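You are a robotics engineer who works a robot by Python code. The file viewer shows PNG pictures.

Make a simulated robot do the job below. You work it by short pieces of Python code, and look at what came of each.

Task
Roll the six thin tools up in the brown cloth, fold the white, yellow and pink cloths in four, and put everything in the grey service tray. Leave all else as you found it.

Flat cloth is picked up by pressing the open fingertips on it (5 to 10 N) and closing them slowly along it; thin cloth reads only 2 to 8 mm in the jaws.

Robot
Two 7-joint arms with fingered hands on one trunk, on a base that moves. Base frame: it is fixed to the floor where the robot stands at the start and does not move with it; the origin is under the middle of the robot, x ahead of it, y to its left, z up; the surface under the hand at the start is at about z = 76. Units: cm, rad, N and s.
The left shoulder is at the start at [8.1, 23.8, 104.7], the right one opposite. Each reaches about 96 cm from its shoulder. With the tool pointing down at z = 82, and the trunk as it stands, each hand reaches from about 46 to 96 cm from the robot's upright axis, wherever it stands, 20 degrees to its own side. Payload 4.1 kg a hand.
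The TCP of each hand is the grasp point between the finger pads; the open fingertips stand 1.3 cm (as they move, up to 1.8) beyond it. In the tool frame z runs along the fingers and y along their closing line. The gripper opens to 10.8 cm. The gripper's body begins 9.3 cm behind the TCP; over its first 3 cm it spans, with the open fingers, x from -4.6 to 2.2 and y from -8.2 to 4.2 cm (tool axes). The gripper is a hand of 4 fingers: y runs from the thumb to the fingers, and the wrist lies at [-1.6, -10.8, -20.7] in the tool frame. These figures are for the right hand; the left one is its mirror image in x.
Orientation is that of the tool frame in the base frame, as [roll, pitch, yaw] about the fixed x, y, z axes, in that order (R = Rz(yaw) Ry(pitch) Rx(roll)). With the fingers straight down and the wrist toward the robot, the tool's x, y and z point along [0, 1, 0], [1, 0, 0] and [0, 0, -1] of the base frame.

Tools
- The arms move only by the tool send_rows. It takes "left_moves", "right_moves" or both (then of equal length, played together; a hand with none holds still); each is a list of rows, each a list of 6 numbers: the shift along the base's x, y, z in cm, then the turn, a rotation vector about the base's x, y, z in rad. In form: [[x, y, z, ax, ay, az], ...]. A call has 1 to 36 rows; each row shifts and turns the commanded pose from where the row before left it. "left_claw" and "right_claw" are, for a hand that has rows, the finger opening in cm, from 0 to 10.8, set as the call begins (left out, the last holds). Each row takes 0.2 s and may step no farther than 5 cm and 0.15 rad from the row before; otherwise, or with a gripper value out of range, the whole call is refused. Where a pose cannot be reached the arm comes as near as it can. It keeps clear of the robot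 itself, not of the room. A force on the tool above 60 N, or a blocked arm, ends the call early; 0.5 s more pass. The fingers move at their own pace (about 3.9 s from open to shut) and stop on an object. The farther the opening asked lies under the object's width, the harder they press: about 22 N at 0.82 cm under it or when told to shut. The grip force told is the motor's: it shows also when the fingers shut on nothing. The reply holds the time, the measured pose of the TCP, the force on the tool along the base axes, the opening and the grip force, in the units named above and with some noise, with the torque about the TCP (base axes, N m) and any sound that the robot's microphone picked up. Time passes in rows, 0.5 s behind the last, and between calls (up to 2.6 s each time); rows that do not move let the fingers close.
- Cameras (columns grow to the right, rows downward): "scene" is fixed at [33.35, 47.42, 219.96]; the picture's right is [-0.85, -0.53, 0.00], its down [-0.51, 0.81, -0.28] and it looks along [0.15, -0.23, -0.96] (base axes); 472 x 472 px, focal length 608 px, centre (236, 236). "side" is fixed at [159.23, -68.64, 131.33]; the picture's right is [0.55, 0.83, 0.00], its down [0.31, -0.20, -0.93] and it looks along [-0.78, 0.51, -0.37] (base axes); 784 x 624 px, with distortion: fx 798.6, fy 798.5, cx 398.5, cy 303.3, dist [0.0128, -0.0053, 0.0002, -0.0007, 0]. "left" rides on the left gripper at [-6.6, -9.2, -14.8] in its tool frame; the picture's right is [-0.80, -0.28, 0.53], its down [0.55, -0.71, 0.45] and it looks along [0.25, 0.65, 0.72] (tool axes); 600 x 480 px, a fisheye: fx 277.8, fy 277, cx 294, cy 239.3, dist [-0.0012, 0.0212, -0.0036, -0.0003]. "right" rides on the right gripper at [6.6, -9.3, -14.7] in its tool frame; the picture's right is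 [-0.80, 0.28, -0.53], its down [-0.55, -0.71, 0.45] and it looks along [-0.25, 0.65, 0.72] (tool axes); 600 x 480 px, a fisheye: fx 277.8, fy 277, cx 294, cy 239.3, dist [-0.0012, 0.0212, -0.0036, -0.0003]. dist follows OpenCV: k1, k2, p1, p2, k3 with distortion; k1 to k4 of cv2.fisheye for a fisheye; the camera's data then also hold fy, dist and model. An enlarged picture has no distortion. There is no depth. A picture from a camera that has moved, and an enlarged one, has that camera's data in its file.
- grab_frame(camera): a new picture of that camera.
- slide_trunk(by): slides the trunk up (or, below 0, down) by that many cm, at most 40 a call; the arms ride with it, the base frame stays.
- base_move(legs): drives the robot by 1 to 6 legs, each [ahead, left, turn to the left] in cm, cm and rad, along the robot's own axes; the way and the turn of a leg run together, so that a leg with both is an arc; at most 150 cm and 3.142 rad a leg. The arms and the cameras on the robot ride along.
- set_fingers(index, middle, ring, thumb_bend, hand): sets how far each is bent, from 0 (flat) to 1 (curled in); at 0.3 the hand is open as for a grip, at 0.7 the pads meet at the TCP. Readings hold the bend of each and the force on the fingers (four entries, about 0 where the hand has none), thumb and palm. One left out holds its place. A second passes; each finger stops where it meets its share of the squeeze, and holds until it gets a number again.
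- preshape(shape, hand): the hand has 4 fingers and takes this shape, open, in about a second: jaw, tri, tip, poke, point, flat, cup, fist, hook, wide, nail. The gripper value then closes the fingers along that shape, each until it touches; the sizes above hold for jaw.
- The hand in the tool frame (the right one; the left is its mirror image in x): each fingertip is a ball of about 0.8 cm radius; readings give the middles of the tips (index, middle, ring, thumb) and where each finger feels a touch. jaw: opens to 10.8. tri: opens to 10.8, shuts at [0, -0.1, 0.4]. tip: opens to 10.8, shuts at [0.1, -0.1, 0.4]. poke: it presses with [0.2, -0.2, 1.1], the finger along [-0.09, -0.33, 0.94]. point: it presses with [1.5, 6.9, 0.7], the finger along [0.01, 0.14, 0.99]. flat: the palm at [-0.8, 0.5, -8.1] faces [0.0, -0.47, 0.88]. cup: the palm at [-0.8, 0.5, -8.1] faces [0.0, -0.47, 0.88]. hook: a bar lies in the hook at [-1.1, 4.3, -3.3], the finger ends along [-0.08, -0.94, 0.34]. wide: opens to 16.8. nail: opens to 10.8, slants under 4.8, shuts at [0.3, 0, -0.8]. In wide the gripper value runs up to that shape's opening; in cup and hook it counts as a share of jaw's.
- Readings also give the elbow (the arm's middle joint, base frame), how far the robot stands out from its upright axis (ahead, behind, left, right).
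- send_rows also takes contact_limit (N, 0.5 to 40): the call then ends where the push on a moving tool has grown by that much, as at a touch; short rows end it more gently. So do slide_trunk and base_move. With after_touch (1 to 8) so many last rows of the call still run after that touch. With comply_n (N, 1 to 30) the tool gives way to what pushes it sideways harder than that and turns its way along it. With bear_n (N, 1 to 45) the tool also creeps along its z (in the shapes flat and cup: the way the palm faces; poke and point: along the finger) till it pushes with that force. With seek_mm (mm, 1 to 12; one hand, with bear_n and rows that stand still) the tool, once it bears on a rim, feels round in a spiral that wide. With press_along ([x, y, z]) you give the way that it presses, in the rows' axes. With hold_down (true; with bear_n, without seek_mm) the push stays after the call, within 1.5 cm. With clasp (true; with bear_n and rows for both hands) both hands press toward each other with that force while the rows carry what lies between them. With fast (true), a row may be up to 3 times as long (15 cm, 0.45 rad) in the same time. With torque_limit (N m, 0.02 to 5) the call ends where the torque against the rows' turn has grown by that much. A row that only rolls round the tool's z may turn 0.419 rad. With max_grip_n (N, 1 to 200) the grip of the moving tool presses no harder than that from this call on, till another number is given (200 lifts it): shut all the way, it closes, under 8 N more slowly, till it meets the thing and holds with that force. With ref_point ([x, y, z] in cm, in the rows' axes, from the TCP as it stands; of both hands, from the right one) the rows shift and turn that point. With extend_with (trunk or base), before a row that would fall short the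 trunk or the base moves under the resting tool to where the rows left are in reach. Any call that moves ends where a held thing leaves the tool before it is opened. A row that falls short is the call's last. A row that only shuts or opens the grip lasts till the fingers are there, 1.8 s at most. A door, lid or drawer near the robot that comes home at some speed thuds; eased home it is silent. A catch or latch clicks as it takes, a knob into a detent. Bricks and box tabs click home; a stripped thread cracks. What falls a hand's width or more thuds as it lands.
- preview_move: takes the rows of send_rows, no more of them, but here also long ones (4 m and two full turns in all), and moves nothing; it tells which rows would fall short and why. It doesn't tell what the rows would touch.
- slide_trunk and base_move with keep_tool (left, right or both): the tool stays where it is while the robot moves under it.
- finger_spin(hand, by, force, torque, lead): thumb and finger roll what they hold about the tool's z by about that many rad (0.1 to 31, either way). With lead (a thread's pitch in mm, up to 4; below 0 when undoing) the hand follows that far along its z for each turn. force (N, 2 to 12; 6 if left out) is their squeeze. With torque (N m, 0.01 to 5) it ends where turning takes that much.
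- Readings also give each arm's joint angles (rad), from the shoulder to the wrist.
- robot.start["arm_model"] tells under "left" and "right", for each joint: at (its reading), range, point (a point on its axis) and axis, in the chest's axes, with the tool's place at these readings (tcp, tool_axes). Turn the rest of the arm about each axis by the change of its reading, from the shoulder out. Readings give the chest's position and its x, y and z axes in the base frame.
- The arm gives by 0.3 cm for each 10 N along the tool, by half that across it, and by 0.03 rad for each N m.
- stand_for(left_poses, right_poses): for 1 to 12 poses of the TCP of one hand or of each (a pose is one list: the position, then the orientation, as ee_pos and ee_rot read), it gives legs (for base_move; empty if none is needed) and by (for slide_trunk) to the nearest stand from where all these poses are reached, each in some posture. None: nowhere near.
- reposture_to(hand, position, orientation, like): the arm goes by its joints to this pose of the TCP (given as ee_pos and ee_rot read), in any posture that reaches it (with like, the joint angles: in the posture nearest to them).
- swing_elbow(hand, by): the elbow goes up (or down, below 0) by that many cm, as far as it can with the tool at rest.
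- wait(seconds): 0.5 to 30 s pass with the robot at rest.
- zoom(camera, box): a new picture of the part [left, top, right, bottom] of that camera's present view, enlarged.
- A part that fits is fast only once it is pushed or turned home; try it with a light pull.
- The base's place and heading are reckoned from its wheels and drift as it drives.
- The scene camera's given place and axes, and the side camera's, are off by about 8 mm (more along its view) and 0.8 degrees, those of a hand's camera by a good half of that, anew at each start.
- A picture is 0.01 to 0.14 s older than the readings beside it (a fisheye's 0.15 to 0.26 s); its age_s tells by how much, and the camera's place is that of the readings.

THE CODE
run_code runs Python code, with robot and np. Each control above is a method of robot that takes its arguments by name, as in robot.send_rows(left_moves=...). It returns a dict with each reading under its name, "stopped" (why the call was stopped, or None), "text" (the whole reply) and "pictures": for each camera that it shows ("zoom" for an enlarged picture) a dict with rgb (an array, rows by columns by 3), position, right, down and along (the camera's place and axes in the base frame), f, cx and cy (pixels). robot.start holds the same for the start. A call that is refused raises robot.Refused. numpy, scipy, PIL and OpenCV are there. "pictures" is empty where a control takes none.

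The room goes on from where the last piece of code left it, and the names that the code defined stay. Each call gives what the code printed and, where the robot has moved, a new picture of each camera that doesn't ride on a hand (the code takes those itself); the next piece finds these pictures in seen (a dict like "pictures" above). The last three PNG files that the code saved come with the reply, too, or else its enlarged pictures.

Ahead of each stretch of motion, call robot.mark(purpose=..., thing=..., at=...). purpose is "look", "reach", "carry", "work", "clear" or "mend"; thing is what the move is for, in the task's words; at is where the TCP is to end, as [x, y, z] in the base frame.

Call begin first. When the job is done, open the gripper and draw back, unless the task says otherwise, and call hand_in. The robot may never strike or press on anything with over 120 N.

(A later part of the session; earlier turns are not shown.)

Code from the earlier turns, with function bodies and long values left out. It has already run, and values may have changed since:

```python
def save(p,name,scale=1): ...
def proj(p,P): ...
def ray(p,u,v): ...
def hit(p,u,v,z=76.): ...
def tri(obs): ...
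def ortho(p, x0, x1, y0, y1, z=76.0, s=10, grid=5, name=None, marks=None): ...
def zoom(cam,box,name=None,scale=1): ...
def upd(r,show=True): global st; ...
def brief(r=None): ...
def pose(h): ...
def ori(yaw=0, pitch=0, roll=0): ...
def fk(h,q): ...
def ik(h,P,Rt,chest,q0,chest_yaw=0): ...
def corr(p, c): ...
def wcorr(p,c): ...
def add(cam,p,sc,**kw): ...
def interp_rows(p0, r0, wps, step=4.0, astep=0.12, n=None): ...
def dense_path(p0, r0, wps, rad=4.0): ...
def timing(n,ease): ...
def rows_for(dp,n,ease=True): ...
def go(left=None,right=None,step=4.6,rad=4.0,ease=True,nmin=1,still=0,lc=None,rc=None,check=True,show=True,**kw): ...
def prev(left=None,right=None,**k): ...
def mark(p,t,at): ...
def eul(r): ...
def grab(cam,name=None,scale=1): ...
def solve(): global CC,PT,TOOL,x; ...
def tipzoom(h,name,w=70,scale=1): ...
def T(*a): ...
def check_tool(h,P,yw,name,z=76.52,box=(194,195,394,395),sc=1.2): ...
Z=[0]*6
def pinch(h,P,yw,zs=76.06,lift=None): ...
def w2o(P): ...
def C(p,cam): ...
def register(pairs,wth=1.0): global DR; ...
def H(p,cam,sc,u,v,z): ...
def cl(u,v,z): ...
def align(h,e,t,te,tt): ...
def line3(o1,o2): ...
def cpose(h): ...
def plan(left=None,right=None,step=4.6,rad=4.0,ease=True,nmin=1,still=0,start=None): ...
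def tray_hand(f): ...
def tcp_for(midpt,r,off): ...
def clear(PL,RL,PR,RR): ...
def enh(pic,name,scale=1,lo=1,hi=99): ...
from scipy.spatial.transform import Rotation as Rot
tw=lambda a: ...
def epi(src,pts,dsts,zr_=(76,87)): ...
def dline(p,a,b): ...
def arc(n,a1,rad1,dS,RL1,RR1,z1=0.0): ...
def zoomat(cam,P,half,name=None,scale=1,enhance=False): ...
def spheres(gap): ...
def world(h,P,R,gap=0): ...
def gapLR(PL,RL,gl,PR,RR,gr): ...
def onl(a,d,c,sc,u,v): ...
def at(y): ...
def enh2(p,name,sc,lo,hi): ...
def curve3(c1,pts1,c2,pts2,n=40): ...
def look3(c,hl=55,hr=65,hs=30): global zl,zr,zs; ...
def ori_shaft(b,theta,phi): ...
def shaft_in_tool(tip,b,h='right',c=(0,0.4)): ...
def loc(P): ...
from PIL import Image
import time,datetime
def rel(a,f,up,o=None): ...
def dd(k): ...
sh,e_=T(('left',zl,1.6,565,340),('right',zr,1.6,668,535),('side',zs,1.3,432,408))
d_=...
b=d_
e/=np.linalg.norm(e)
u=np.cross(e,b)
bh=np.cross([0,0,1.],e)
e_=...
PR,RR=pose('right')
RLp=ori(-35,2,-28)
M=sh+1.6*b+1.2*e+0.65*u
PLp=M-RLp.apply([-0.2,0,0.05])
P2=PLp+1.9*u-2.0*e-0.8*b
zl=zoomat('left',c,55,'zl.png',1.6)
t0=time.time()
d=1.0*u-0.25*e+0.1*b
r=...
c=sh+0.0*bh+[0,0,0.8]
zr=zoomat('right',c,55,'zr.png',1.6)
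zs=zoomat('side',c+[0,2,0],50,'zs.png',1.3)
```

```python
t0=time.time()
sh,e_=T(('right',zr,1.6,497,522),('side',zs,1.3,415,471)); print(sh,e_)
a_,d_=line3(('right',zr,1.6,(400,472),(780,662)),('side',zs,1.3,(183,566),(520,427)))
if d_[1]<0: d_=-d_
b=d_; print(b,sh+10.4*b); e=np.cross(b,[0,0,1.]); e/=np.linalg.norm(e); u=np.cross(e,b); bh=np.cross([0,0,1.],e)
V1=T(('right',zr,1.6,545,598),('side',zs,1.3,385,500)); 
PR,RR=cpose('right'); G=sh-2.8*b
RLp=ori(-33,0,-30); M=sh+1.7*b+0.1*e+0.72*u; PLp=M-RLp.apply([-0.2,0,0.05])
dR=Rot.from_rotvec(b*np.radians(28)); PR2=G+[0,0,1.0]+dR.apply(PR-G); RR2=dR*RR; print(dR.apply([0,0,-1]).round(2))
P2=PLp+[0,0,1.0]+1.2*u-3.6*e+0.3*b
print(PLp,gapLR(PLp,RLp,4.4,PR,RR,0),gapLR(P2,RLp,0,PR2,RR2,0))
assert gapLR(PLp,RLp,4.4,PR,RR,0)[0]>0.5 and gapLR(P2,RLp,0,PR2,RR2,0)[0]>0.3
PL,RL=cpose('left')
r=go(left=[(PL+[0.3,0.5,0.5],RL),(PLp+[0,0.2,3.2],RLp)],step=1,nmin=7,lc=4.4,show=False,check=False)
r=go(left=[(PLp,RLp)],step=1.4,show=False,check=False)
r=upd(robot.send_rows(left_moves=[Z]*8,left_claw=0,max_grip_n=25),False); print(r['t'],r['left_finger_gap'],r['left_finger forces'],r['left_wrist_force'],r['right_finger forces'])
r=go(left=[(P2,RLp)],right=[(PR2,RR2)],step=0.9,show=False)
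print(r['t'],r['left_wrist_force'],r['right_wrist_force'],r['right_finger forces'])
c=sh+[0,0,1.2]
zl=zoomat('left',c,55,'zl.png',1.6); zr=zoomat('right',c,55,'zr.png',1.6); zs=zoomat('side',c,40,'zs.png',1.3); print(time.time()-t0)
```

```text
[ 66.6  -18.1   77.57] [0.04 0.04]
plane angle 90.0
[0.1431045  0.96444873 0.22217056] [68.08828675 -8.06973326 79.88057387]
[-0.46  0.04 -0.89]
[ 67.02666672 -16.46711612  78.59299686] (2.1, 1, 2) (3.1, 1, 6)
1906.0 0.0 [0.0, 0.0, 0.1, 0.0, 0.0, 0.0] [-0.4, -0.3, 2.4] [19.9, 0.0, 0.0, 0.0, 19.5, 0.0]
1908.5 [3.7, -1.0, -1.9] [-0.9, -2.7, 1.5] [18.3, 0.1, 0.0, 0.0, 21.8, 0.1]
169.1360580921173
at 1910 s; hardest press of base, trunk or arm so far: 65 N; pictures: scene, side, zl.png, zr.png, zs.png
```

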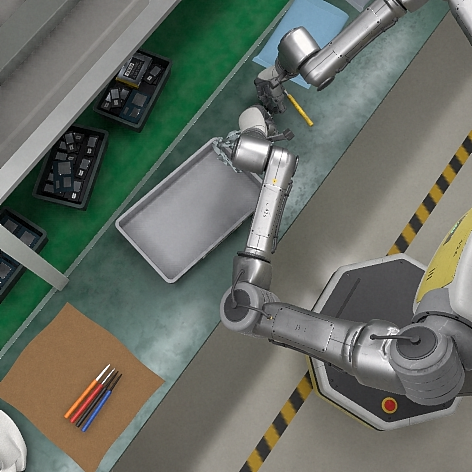

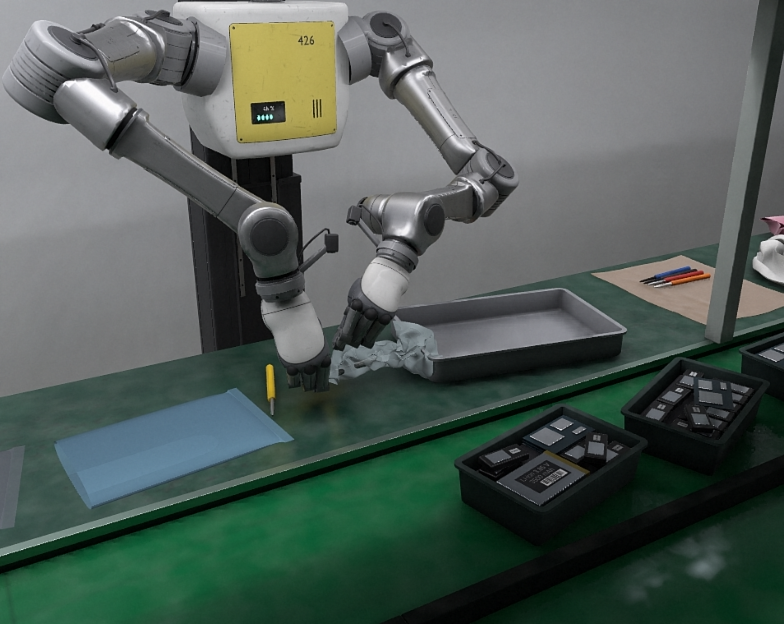

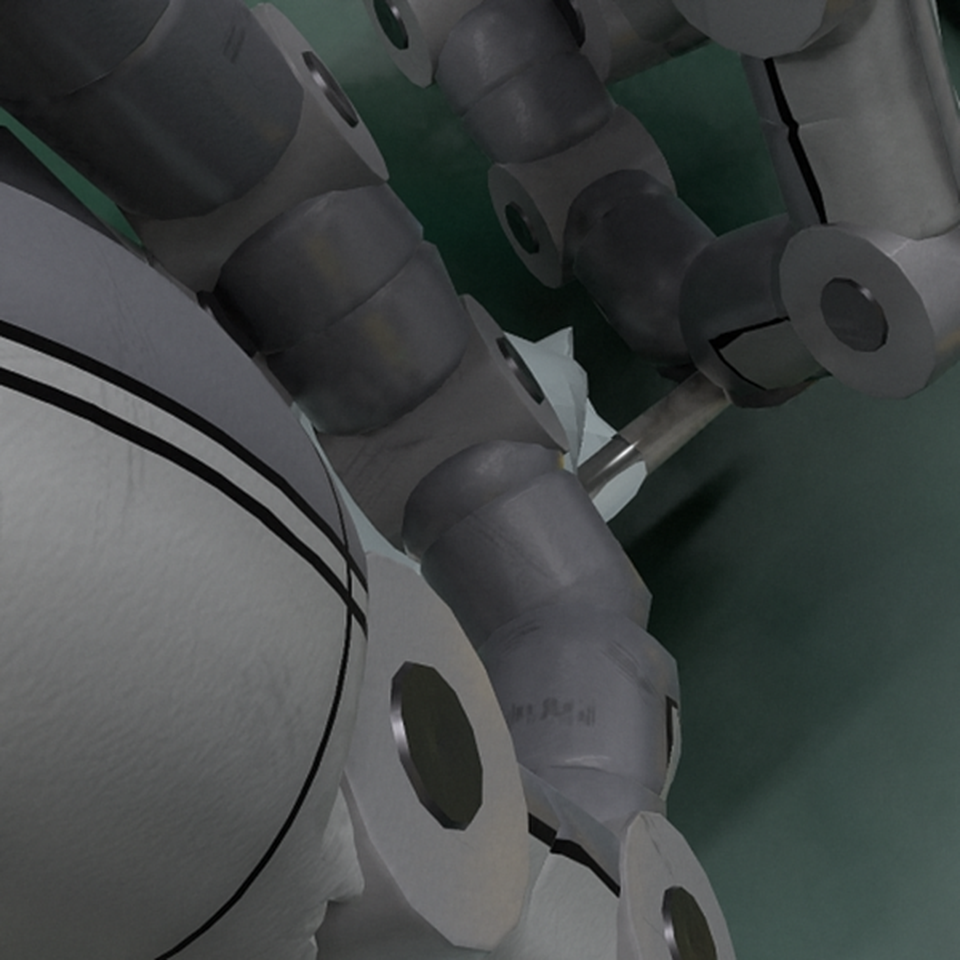

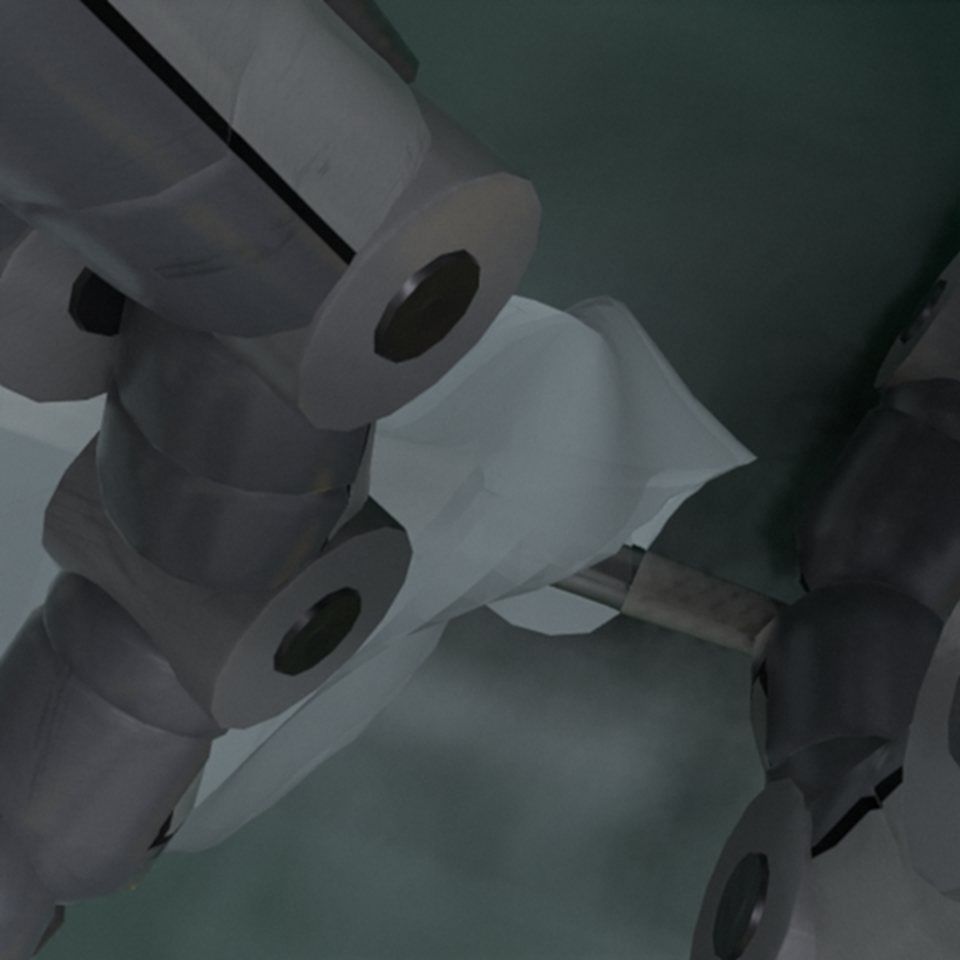

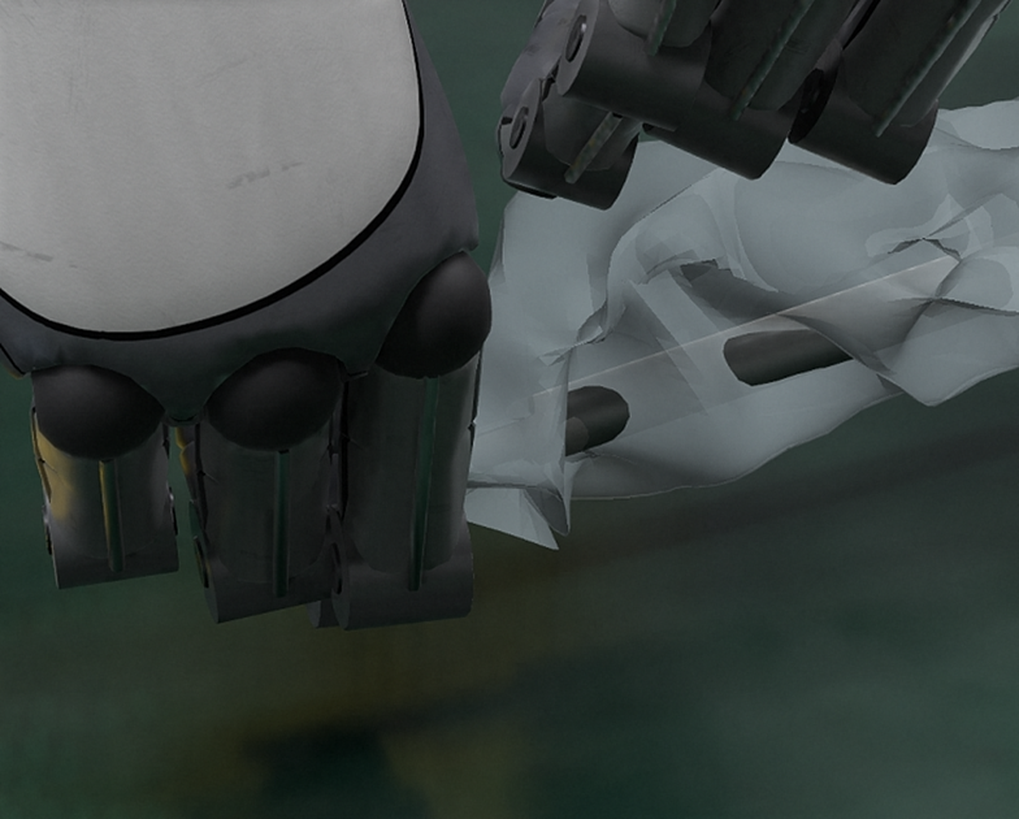

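```python
PR,RR=pose('right'); sh_t=np.array([2.77,-0.11,0.46]); sh=T(('right',zr,1.6,470,515),('side',zs,1.3,535,425))[0]; print(sh,PR+RR.apply(sh_t))
X,e_=T(('left',zl,1.6,628,452),('right',zr,1.6,633,580)); print('cross',X,e_)
for nm,obs in dict(corner=[('left',zl,1.6,572,327),('right',zr,1.6,755,458)],corner_s=[('right',zr,1.6,755,458),('side',zs,1.3,557,548)],c2=[('right',zr,1.6,610,300),('side',zs,1.3,568,532)],low=[('left',zl,1.6,643,488),('right',zr,1.6,590,632)],low2=[('left',zl,1.6,610,520),('right',zr,1.6,520,628)]).items():
    X,e_=T(*obs); d=X-sh; print(nm,X,e_,'rel',np.round([d@b,d@e,d@u],2))
d=pose('left')[0]-sh; print('pinch',np.round([d@b,d@e,d@u],2))
def crop(p,box,name,sc):
    im=Image.fromarray(p['rgb']).crop(box); a=np.asarray(im).astype(float); lo,hi=np.percentile(a,1),np.percentile(a,99.5)
    Image.fromarray((np.clip((a-lo)/(hi-lo),0,1)**0.8*255).astype('uint8')).resize((int(im.width*sc),int(im.height*sc)),Image.BICUBIC).save(name)
crop(zr,(200,150,520,470),'a.png',3); crop(zl,(290,170,490,370),'b.png',4)
```

```text
[ 66.21 -17.83  78.32] [ 66.48546765 -18.58544233  77.96629102]
cross [ 65.99 -19.42  78.15] [0.06 0.06]
corner [ 67.18 -19.98  78.69] [0.05 0.05] rel [-1.85  1.28  0.8 ]
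corner_s [ 67.8  -19.27  77.5 ] [0.96 0.96] rel [-1.34  1.78 -0.53]
c2 [ 68.26 -18.4   77.66] [0.13 0.13] rel [-0.4   2.11 -0.59]
low [ 65.54 -19.18  78.2 ] [0.02 0.02] rel [-1.42 -0.46  0.2 ]
low2 [ 65.43 -18.61  78.41] [0.02 0.02] rel [-0.84 -0.66  0.28]
pinch [ 2.03 -3.    2.1 ]
at 1910 s; hardest press of base, trunk or arm so far: 65 N; pictures: a.png, b.png
```

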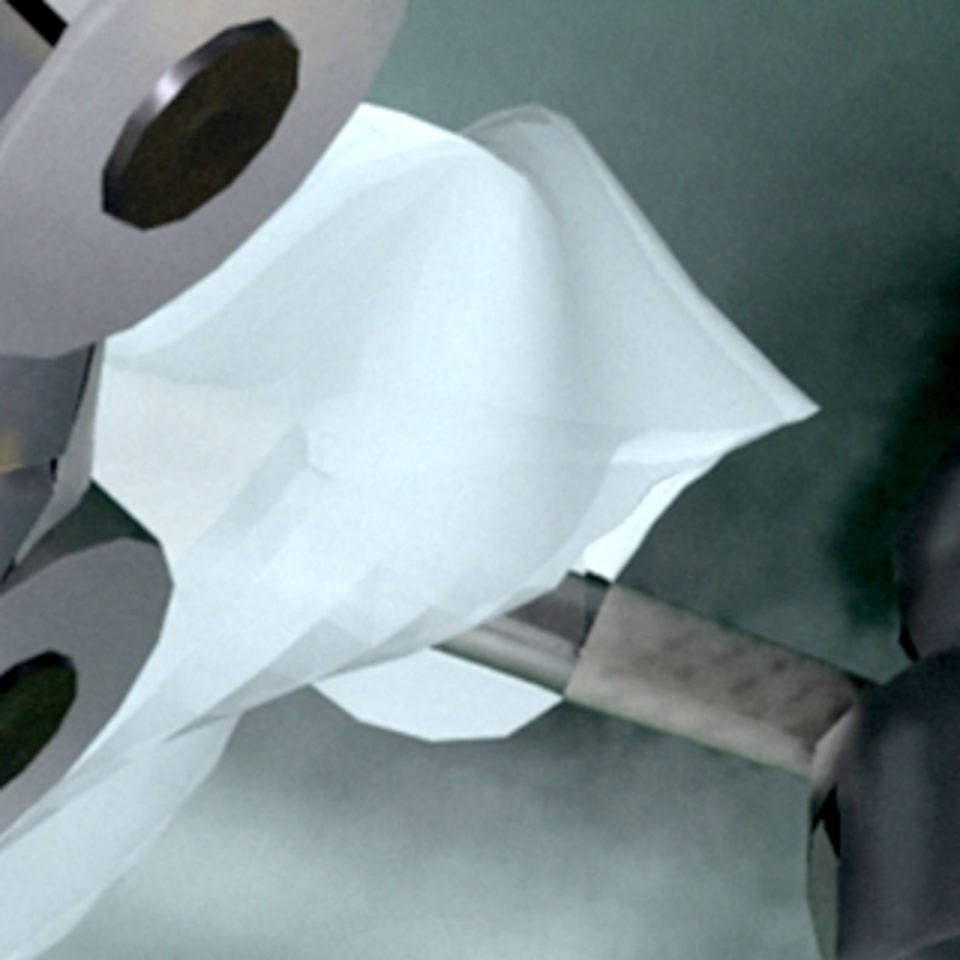

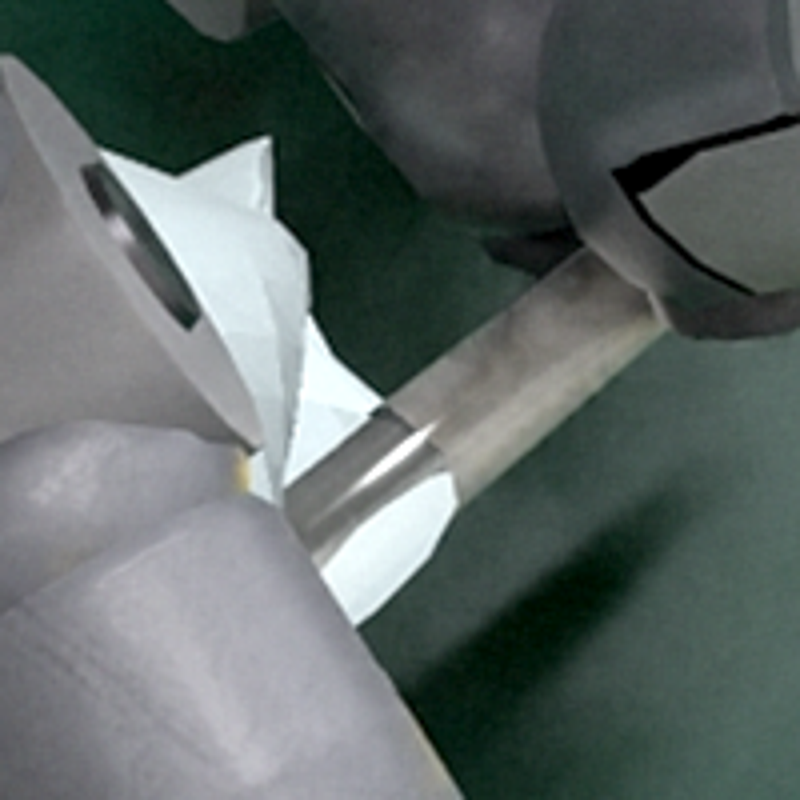

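```python
t0=time.time()
mark('mend','silver thin tool caught in the sleeve',pose('right')[0]-4*bh)
for i in range(3):
    dv=list(-0.45*bh+[0,0,0.03])+[0,0,0]
    r=upd(robot.send_rows(right_moves=[dv]*3),False)
    print(r['t'],r['stopped'],r['right_ee_pos'],r['right_finger forces'],r['right_wrist_force'],r['left_wrist_force'])
    if r['stopped'] or r['left_wrist_force'][1]<-4.3: break
c=pose('right')[0]+3*bh+[0,0,0.8]
zl=zoomat('left',c,55,'zl.png',1.6); zr=zoomat('right',c,55,'zr.png',1.6); zs=zoomat('side',c,40,'zs.png',1.3); print(time.time()-t0)
```

```text
1910.8 None [65.97, -22.57, 77.95] [18.4, 0.0, 0.0, 0.1, 22.9, 0.0] [-0.6, 1.4, 3.0] [3.6, -3.5, -2.2]
1912.0 None [65.86, -24.11, 78.02] [0.1, 0.0, 0.0, 0.0, 0.0, 0.1] [2.3, -2.0, 0.8] [0.2, -1.3, -1.0]
1913.3 None [65.65, -25.53, 78.07] [0.0, 0.0, 0.0, 0.1, 0.0, 0.1] [2.5, -1.3, 0.9] [-0.7, -1.2, 0.4]
59.91759991645813
at 1914 s; hardest press of base, trunk or arm so far: 65 N; pictures: scene, side, zl.png, zr.png, zs.png
```

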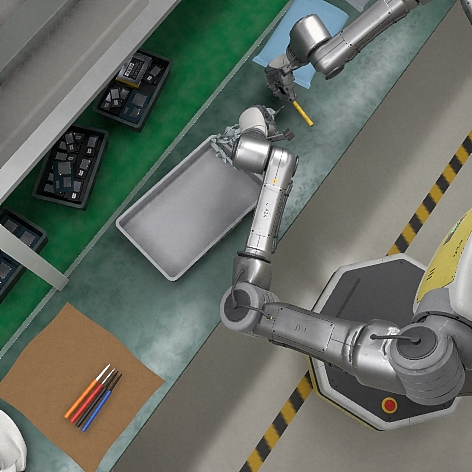

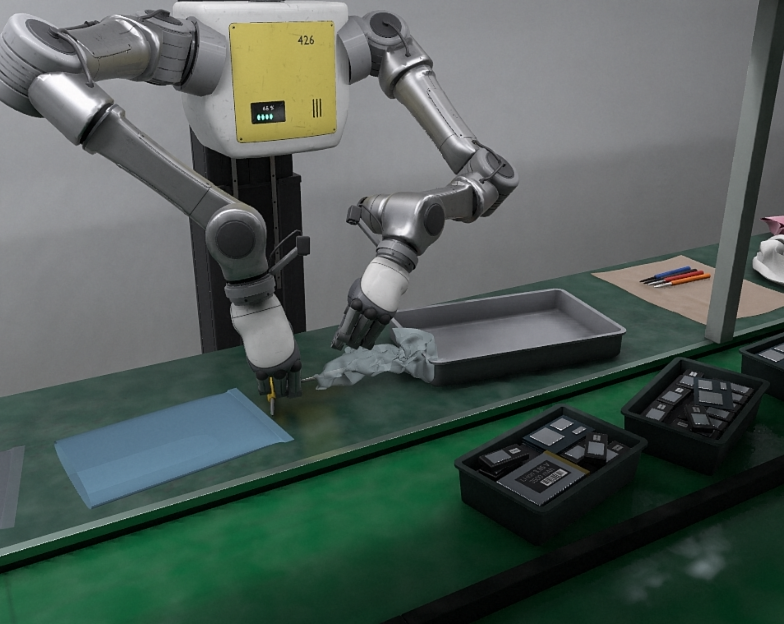

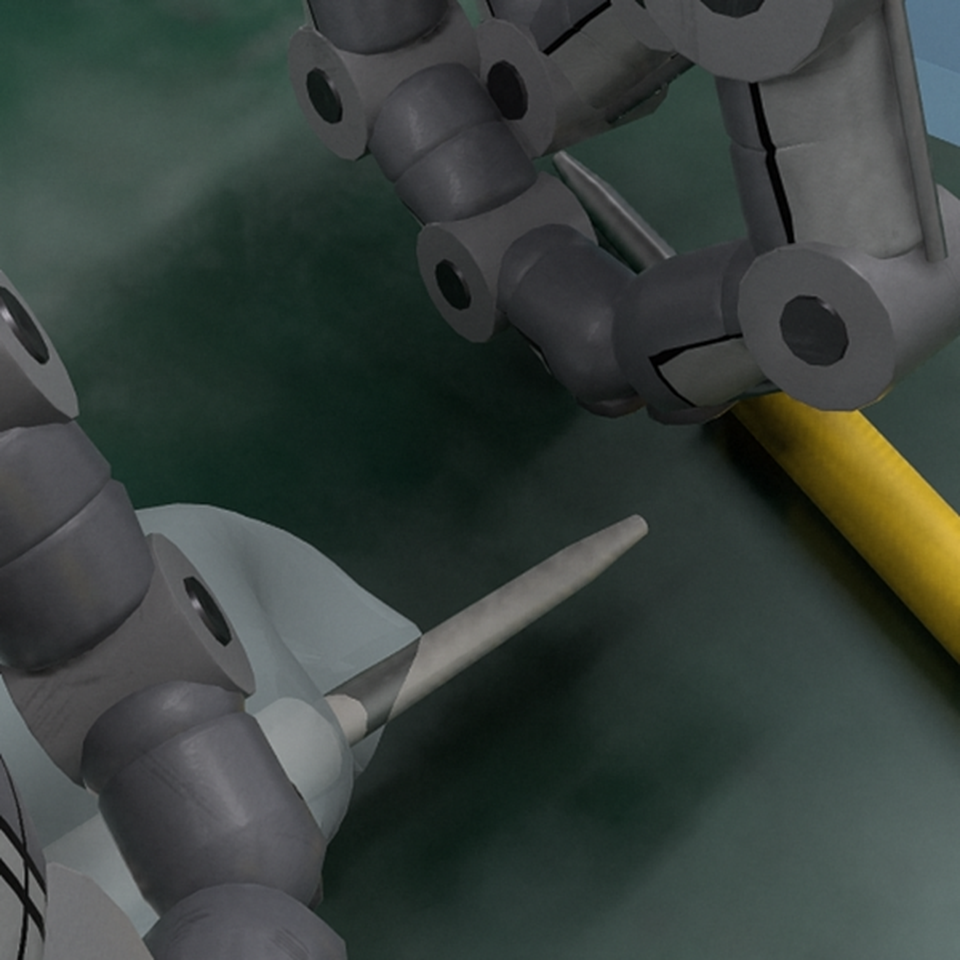

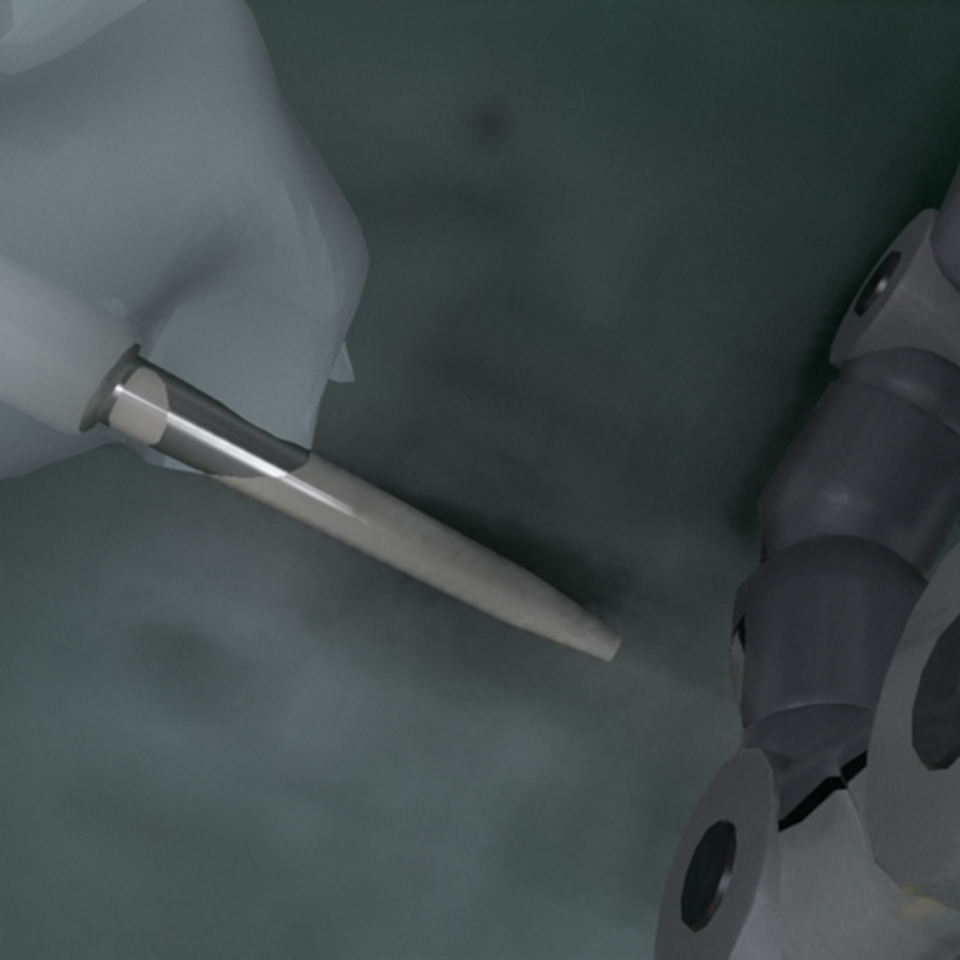

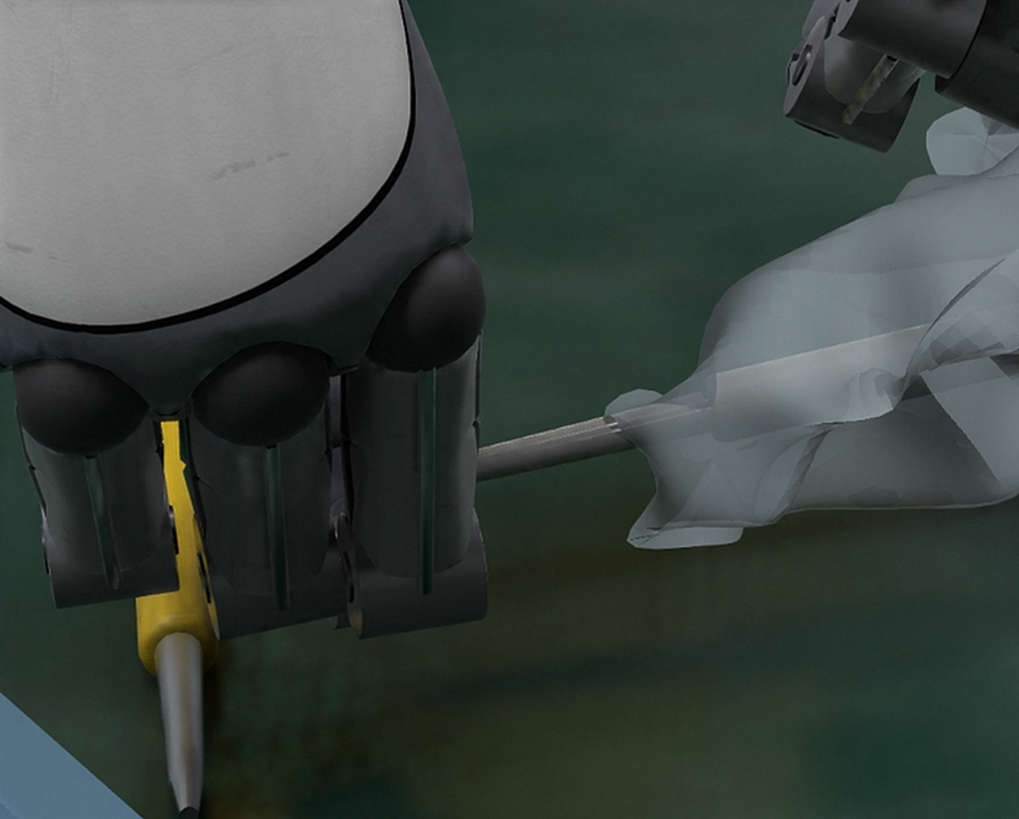

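```python
tip,e_=T(('left',zl,1.6,641,523),('right',zr,1.6,616,648)); print(tip,e_)
sh,e_=T(('right',zr,1.6,122,390),('side',zs,1.3,712,402)); print(sh,e_)
b=(sh-tip)/np.linalg.norm(sh-tip); print(b,np.linalg.norm(sh-tip),tip+15*b); e=np.cross(b,[0,0,1.]); e/=np.linalg.norm(e); u=np.cross(e,b); bh=np.cross([0,0,1.],e)
for nm,obs in dict(tabF=[('left',zl,1.6,420,632),('right',zr,1.6,310,452)],S2=[('right',zr,1.6,353,381),('side',zs,1.3,628,540)],far=[('right',zr,1.6,367,260),('side',zs,1.3,650,535)],far2=[('left',zl,1.6,215,505),('right',zr,1.6,262,90)],far3=[('right',zr,1.6,262,90),('side',zs,1.3,775,522)]).items():
    X,e_=T(*obs); d=X-sh; print(nm,X,e_,'rel',np.round([d@b,d@e,d@u],2))
yw=np.degrees(np.arctan2(-b[0],b[1])); print(yw)
for rr in (20,28):
  RRp=ori(yw,0,rr); G=tip+1.2*b; G[2]=76.5; PRp=G-RRp.apply([0.25,0.1,-0.25])
  for yw_,pt,rl in((-20,15,-30),(-30,15,-30),(-30,10,-22),(-20,10,-22),(-40,15,-25)):
    RLp=ori(yw_,pt,rl); M=sh+0.1*b+1.3*e; M[2]=77.2; print(rr,yw_,pt,rl,gapLR(M,RLp,4,PRp,RRp,2),gapLR(M+[1.5,0,2],RLp,0,PRp,RRp,0))
ortho(C(seen['scene'],'scene'),52,88,-32,36,80.6,14,5,'o.png')
```

```text
[ 64.89 -23.95  77.84] [0.07 0.07]
[ 65.79 -19.46  78.11] [0.09 0.09]
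[0.19619534 0.97879674 0.0588586 ] 4.587264980355941 [67.83293006 -9.26804893 78.72287902]
tabF [ 65.68 -21.1   78.14] [0.04 0.04] rel [-1.63  0.21  0.13]
S2 [ 66.48 -21.14  76.7 ] [0.03 0.03] rel [-1.59  1.01 -1.32]
far [ 67.39 -21.07  77.19] [0.12 0.12] rel [-1.32  1.89 -0.84]
far2 [ 67.84 -20.07  79.65] [0.3 0.3] rel [-0.1   2.13  1.55]
far3 [ 68.47 -19.74  77.5 ] [0.05 0.05] rel [ 0.22  2.68 -0.62]
-11.3344702795921
20 -20 15 -30 (1.7, 0, 1) (2.6, 0, 2)
20 -30 15 -30 (1.3, 0, 1) (2.5, 1, 2)
20 -30 10 -22 (1.1, 0, 1) (2.2, 1, 2)
20 -20 10 -22 (1.6, 0, 1) (2.5, 0, 2)
20 -40 15 -25 (0.7, 0, 1) (1.9, 1, 2)
28 -20 15 -30 (1.9, 0, 1) (3.0, 0, 1)
28 -30 15 -30 (1.4, 0, 1) (2.9, 1, 2)
28 -30 10 -22 (1.3, 0, 1) (2.7, 1, 2)
28 -20 10 -22 (1.7, 0, 1) (2.9, 0, 1)
28 -40 15 -25 (0.9, 0, 1) (2.3, 1, 2)
at 1914 s; hardest press of base, trunk or arm so far: 65 N; pictures: o.png
```

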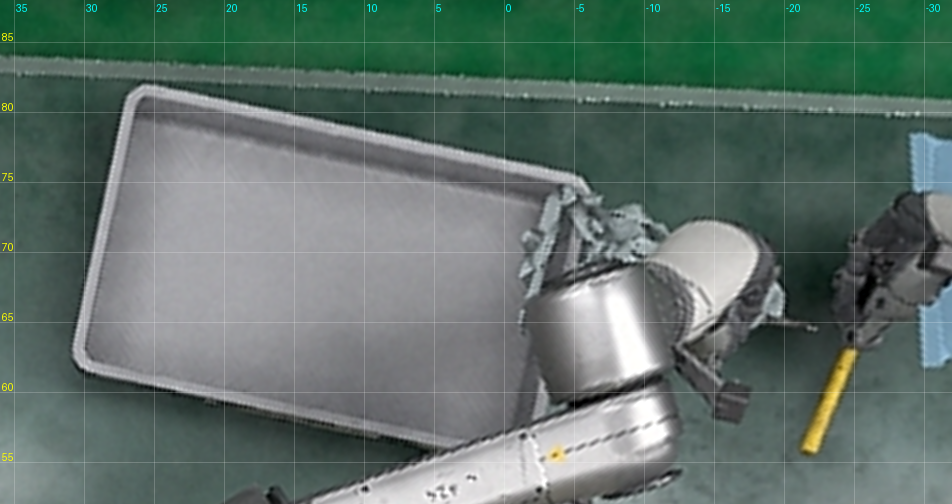

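```python
t0=time.time()
RRp=ori(yw,0,18); G=tip+1.25*b; G[2]=76.5; PRp=G-RRp.apply([0.25,0.1,-0.25]); PRp[2]=max(PRp[2],76.2)
RLp=ori(yw-10,13,-25); M=sh+0.45*bh+1.95*e; M[2]=77.15; PLp=M-RLp.apply([-0.1,0,0.0]); print(PRp,PLp,gapLR(PLp,RLp,3.2,PRp,RRp,2.2))
PL,RL=cpose('left'); P,R=cpose('right'); mark('mend','silver thin tool caught in the sleeve',PRp)
r=go(left=[(PL+[0.5,0.5,2],RL),(PLp+[0,0.8,5.5],RLp),(PLp+[0,0.3,2.5],RLp),(PLp,RLp)],right=[(P+[-0.2,-0.5,2.5],R),(PRp+[0,-1.2,4.5],RRp),(PRp+[0,-0.3,2.0],RRp),(PRp,RRp)],step=1.8,rad=1.2,lc=3.2,rc=2.2,show=False,still=1)
print(r['t'],r['right_ee_pos'],r['right_wrist_force'],r['right_finger forces'],r['left_wrist_force'],r['left_finger forces'])
c=tip+3.2*b+[0,0,-1]
zr=zoomat('right',c,55,'zr.png',1.6); zs=zoomat('side',c,40,'zs.png',1.3); zl=zoomat('left',c,55,'zl.png',1.6); print(time.time()-t0)
```

```text
[ 65.00564853 -22.86422986  76.2       ] [ 67.81452677 -19.31414308  77.10882134] (2.0, 0, 1)
1917.8 [64.98, -22.85, 76.19] [1.4, -2.6, -1.0] [0.0, 0.1, 0.0, 0.1, 0.1, 0.0] [0.2, -0.3, 3.9] [0.0, 0.0, 0.0, 0.1, 0.6, 0.0]
56.29654049873352
at 1919 s; hardest press of base, trunk or arm so far: 65 N; pictures: scene, side, zr.png, zs.png, zl.png
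```

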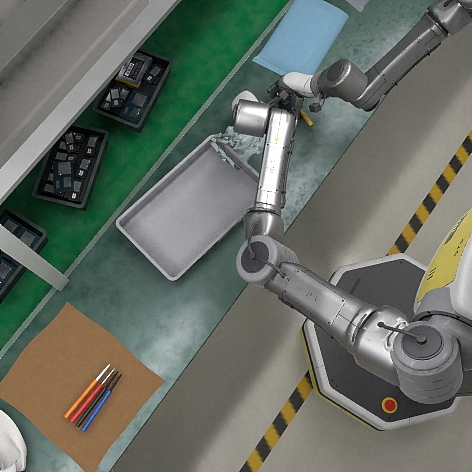

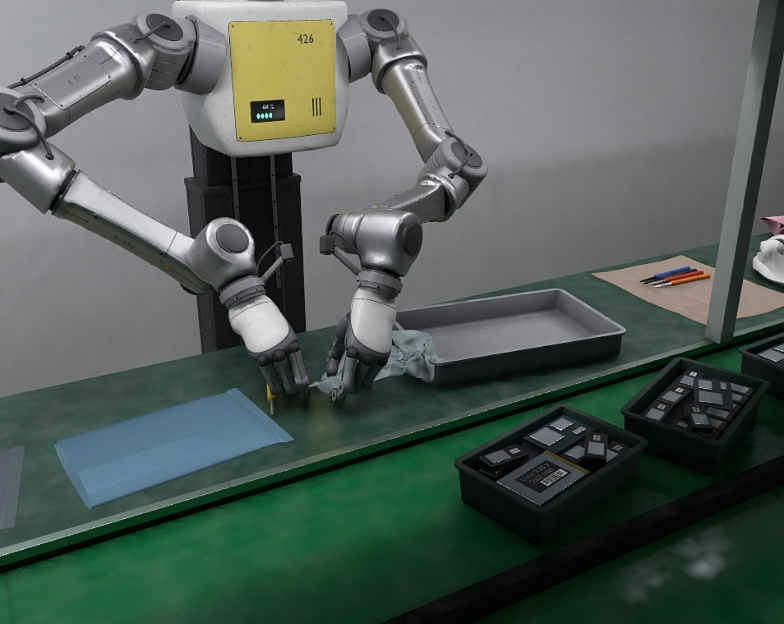

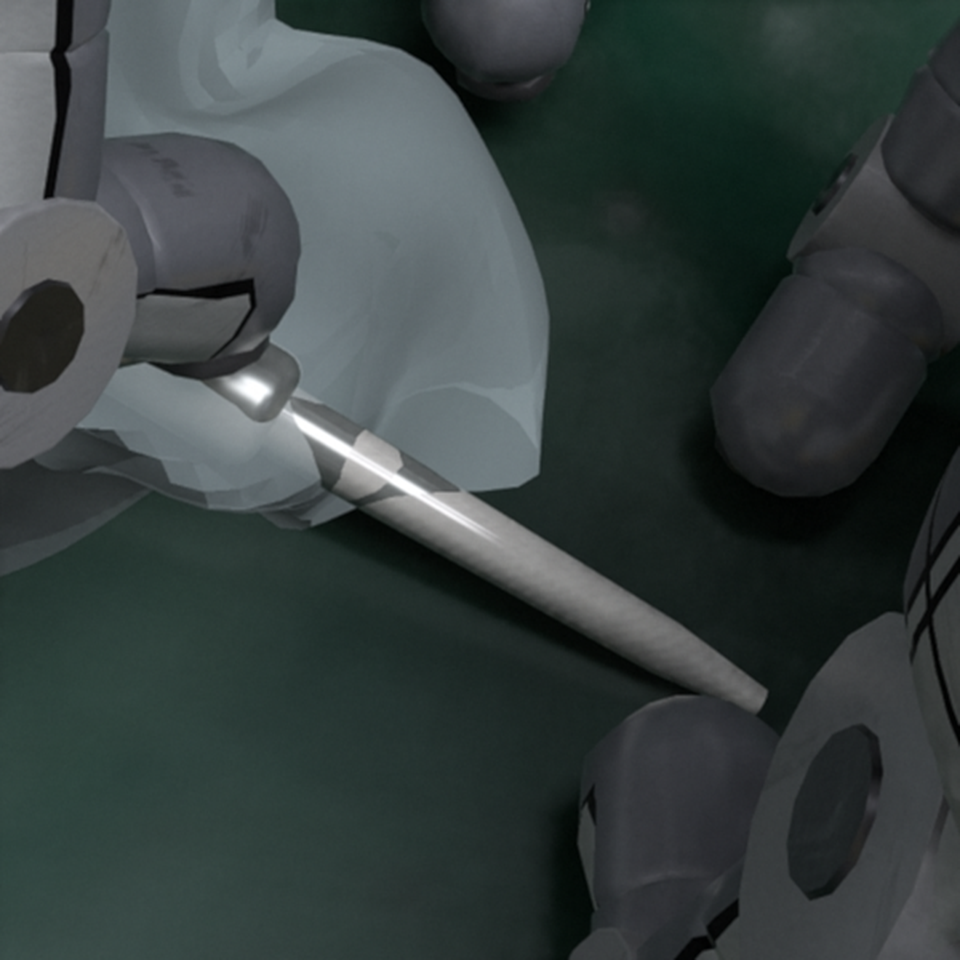

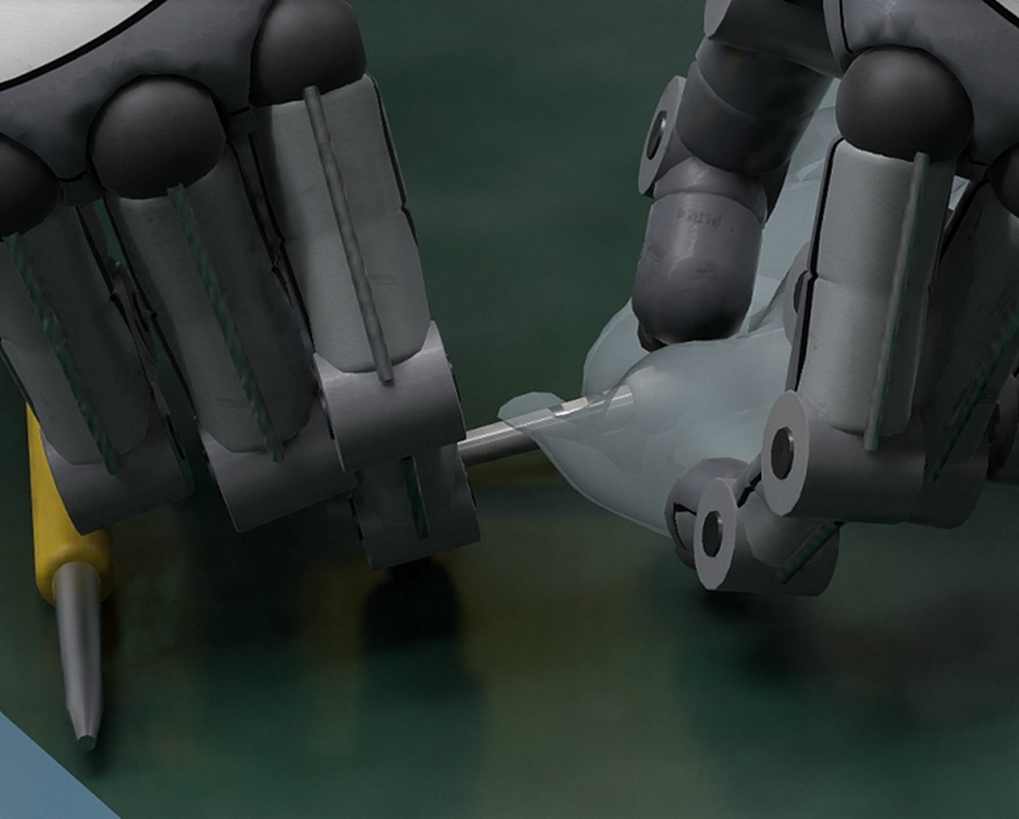

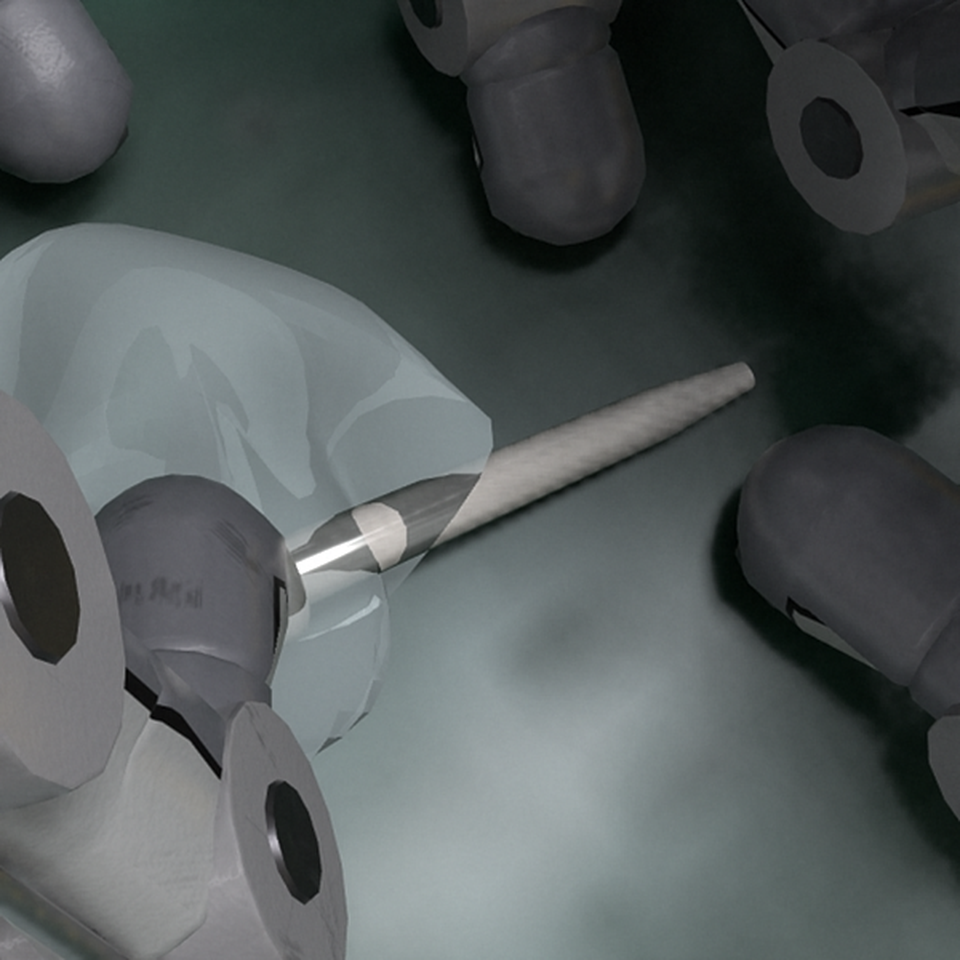

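```python
t0=time.time()
tip,e_=T(('left',zl,1.6,750,375),('right',zr,1.6,762,702)); print(tip,e_)
sh,e_=T(('left',zl,1.6,290,572),('right',zr,1.6,283,402),('side',zs,1.3,632,400)); print(sh,e_)
b=(sh-tip)/np.linalg.norm(sh-tip); print(b,np.linalg.norm(sh-tip)); e=np.cross(b,[0,0,1.]); e/=np.linalg.norm(e); u=np.cross(e,b); bh=np.cross([0,0,1.],e)
P,R=cpose('right'); G=tip+1.55*b; Pn=G-R.apply([0.25,0.08,-0.27]); print(P,Pn); Pn[2]=max(Pn[2],76.17)
shaft_in_tool(tip,b,'right',(0.25,-0.25))
assert tip[2]<76.75
d=Pn-P
r=upd(robot.send_rows(right_moves=[list(d/2)+[0,0,0]]*2+[Z]),False)
r=upd(robot.send_rows(right_moves=[Z]*3,right_claw=0,max_grip_n=25),False)
print(r['t'],r['right_finger_gap'],r['right_finger forces'],r['right_fingertips'],r['left_wrist_force'])
ff=r['right_finger forces']
if ff[0]>3 and ff[4]>3:
    dn=list(-0.2*e+[0,0,-0.08])+[0,0,0]
    r=upd(robot.send_rows(left_moves=[dn]*3+[[0,0,-0.15,0,0,0]]*3+[Z]*2,left_claw=0,max_grip_n=25),False); print(r['t'],r['left_ee_pos'],r['left_finger_gap'],r['left_finger forces'],r['left_wrist_force'],r['right_finger forces'])
    PL,RL=cpose('left')
    r=go(left=[(PL+1.5*e-0.3*bh+[0,0,0.1],RL)],step=0.6,show=False,check=False); print(r['t'],r['left_wrist_force'],r['right_wrist_force'],r['right_finger forces'])
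c=sh-0.5*b
zr=zoomat('right',c,55,'zr.png',1.6); zl=zoomat('left',c,55,'zl.png',1.6); zs=zoomat('side',c,40,'zs.png',1.3); print(time.time()-t0)
```

```text
[ 64.34 -23.3   76.34] [0.03 0.03]
[ 65.66 -19.03  76.87] [0.08 0.05 0.05]
[0.29328844 0.94874366 0.11775975] 4.500688836167191
[ 64.98 -22.85  76.19] [ 64.68571846 -21.96341459  76.18786626]
station 0.74 centre [ 0.23 -0.46 -0.17] perp -0.08 bt [0.97 0.1  0.2 ]
1924.4 0.0 [11.4, 0.1, 0.1, 0.0, 8.7, 0.0] [[0.45, 0.62, -0.68], [-0.93, -0.43, -5.74], [-2.68, -0.73, -6.51], [0.16, -0.77, -0.77]] [-0.3, -0.5, 3.8]
1926.5 [67.27, -19.13, 76.82] 0.5 [0.0, 0.0, 0.0, 0.0, 3.0, 0.0] [-0.8, -0.1, 10.8] [5.8, 0.0, 0.0, 0.0, 22.5, 0.1]
1927.6 [-6.6, 3.6, 7.9] [4.2, -3.3, -1.3] [9.6, 0.1, 0.0, 0.1, 11.7, 0.0]
164.8473002910614
at 1929 s; hardest press of base, trunk or arm so far: 65 N; pictures: scene, side, zr.png, zl.png, zs.png
```

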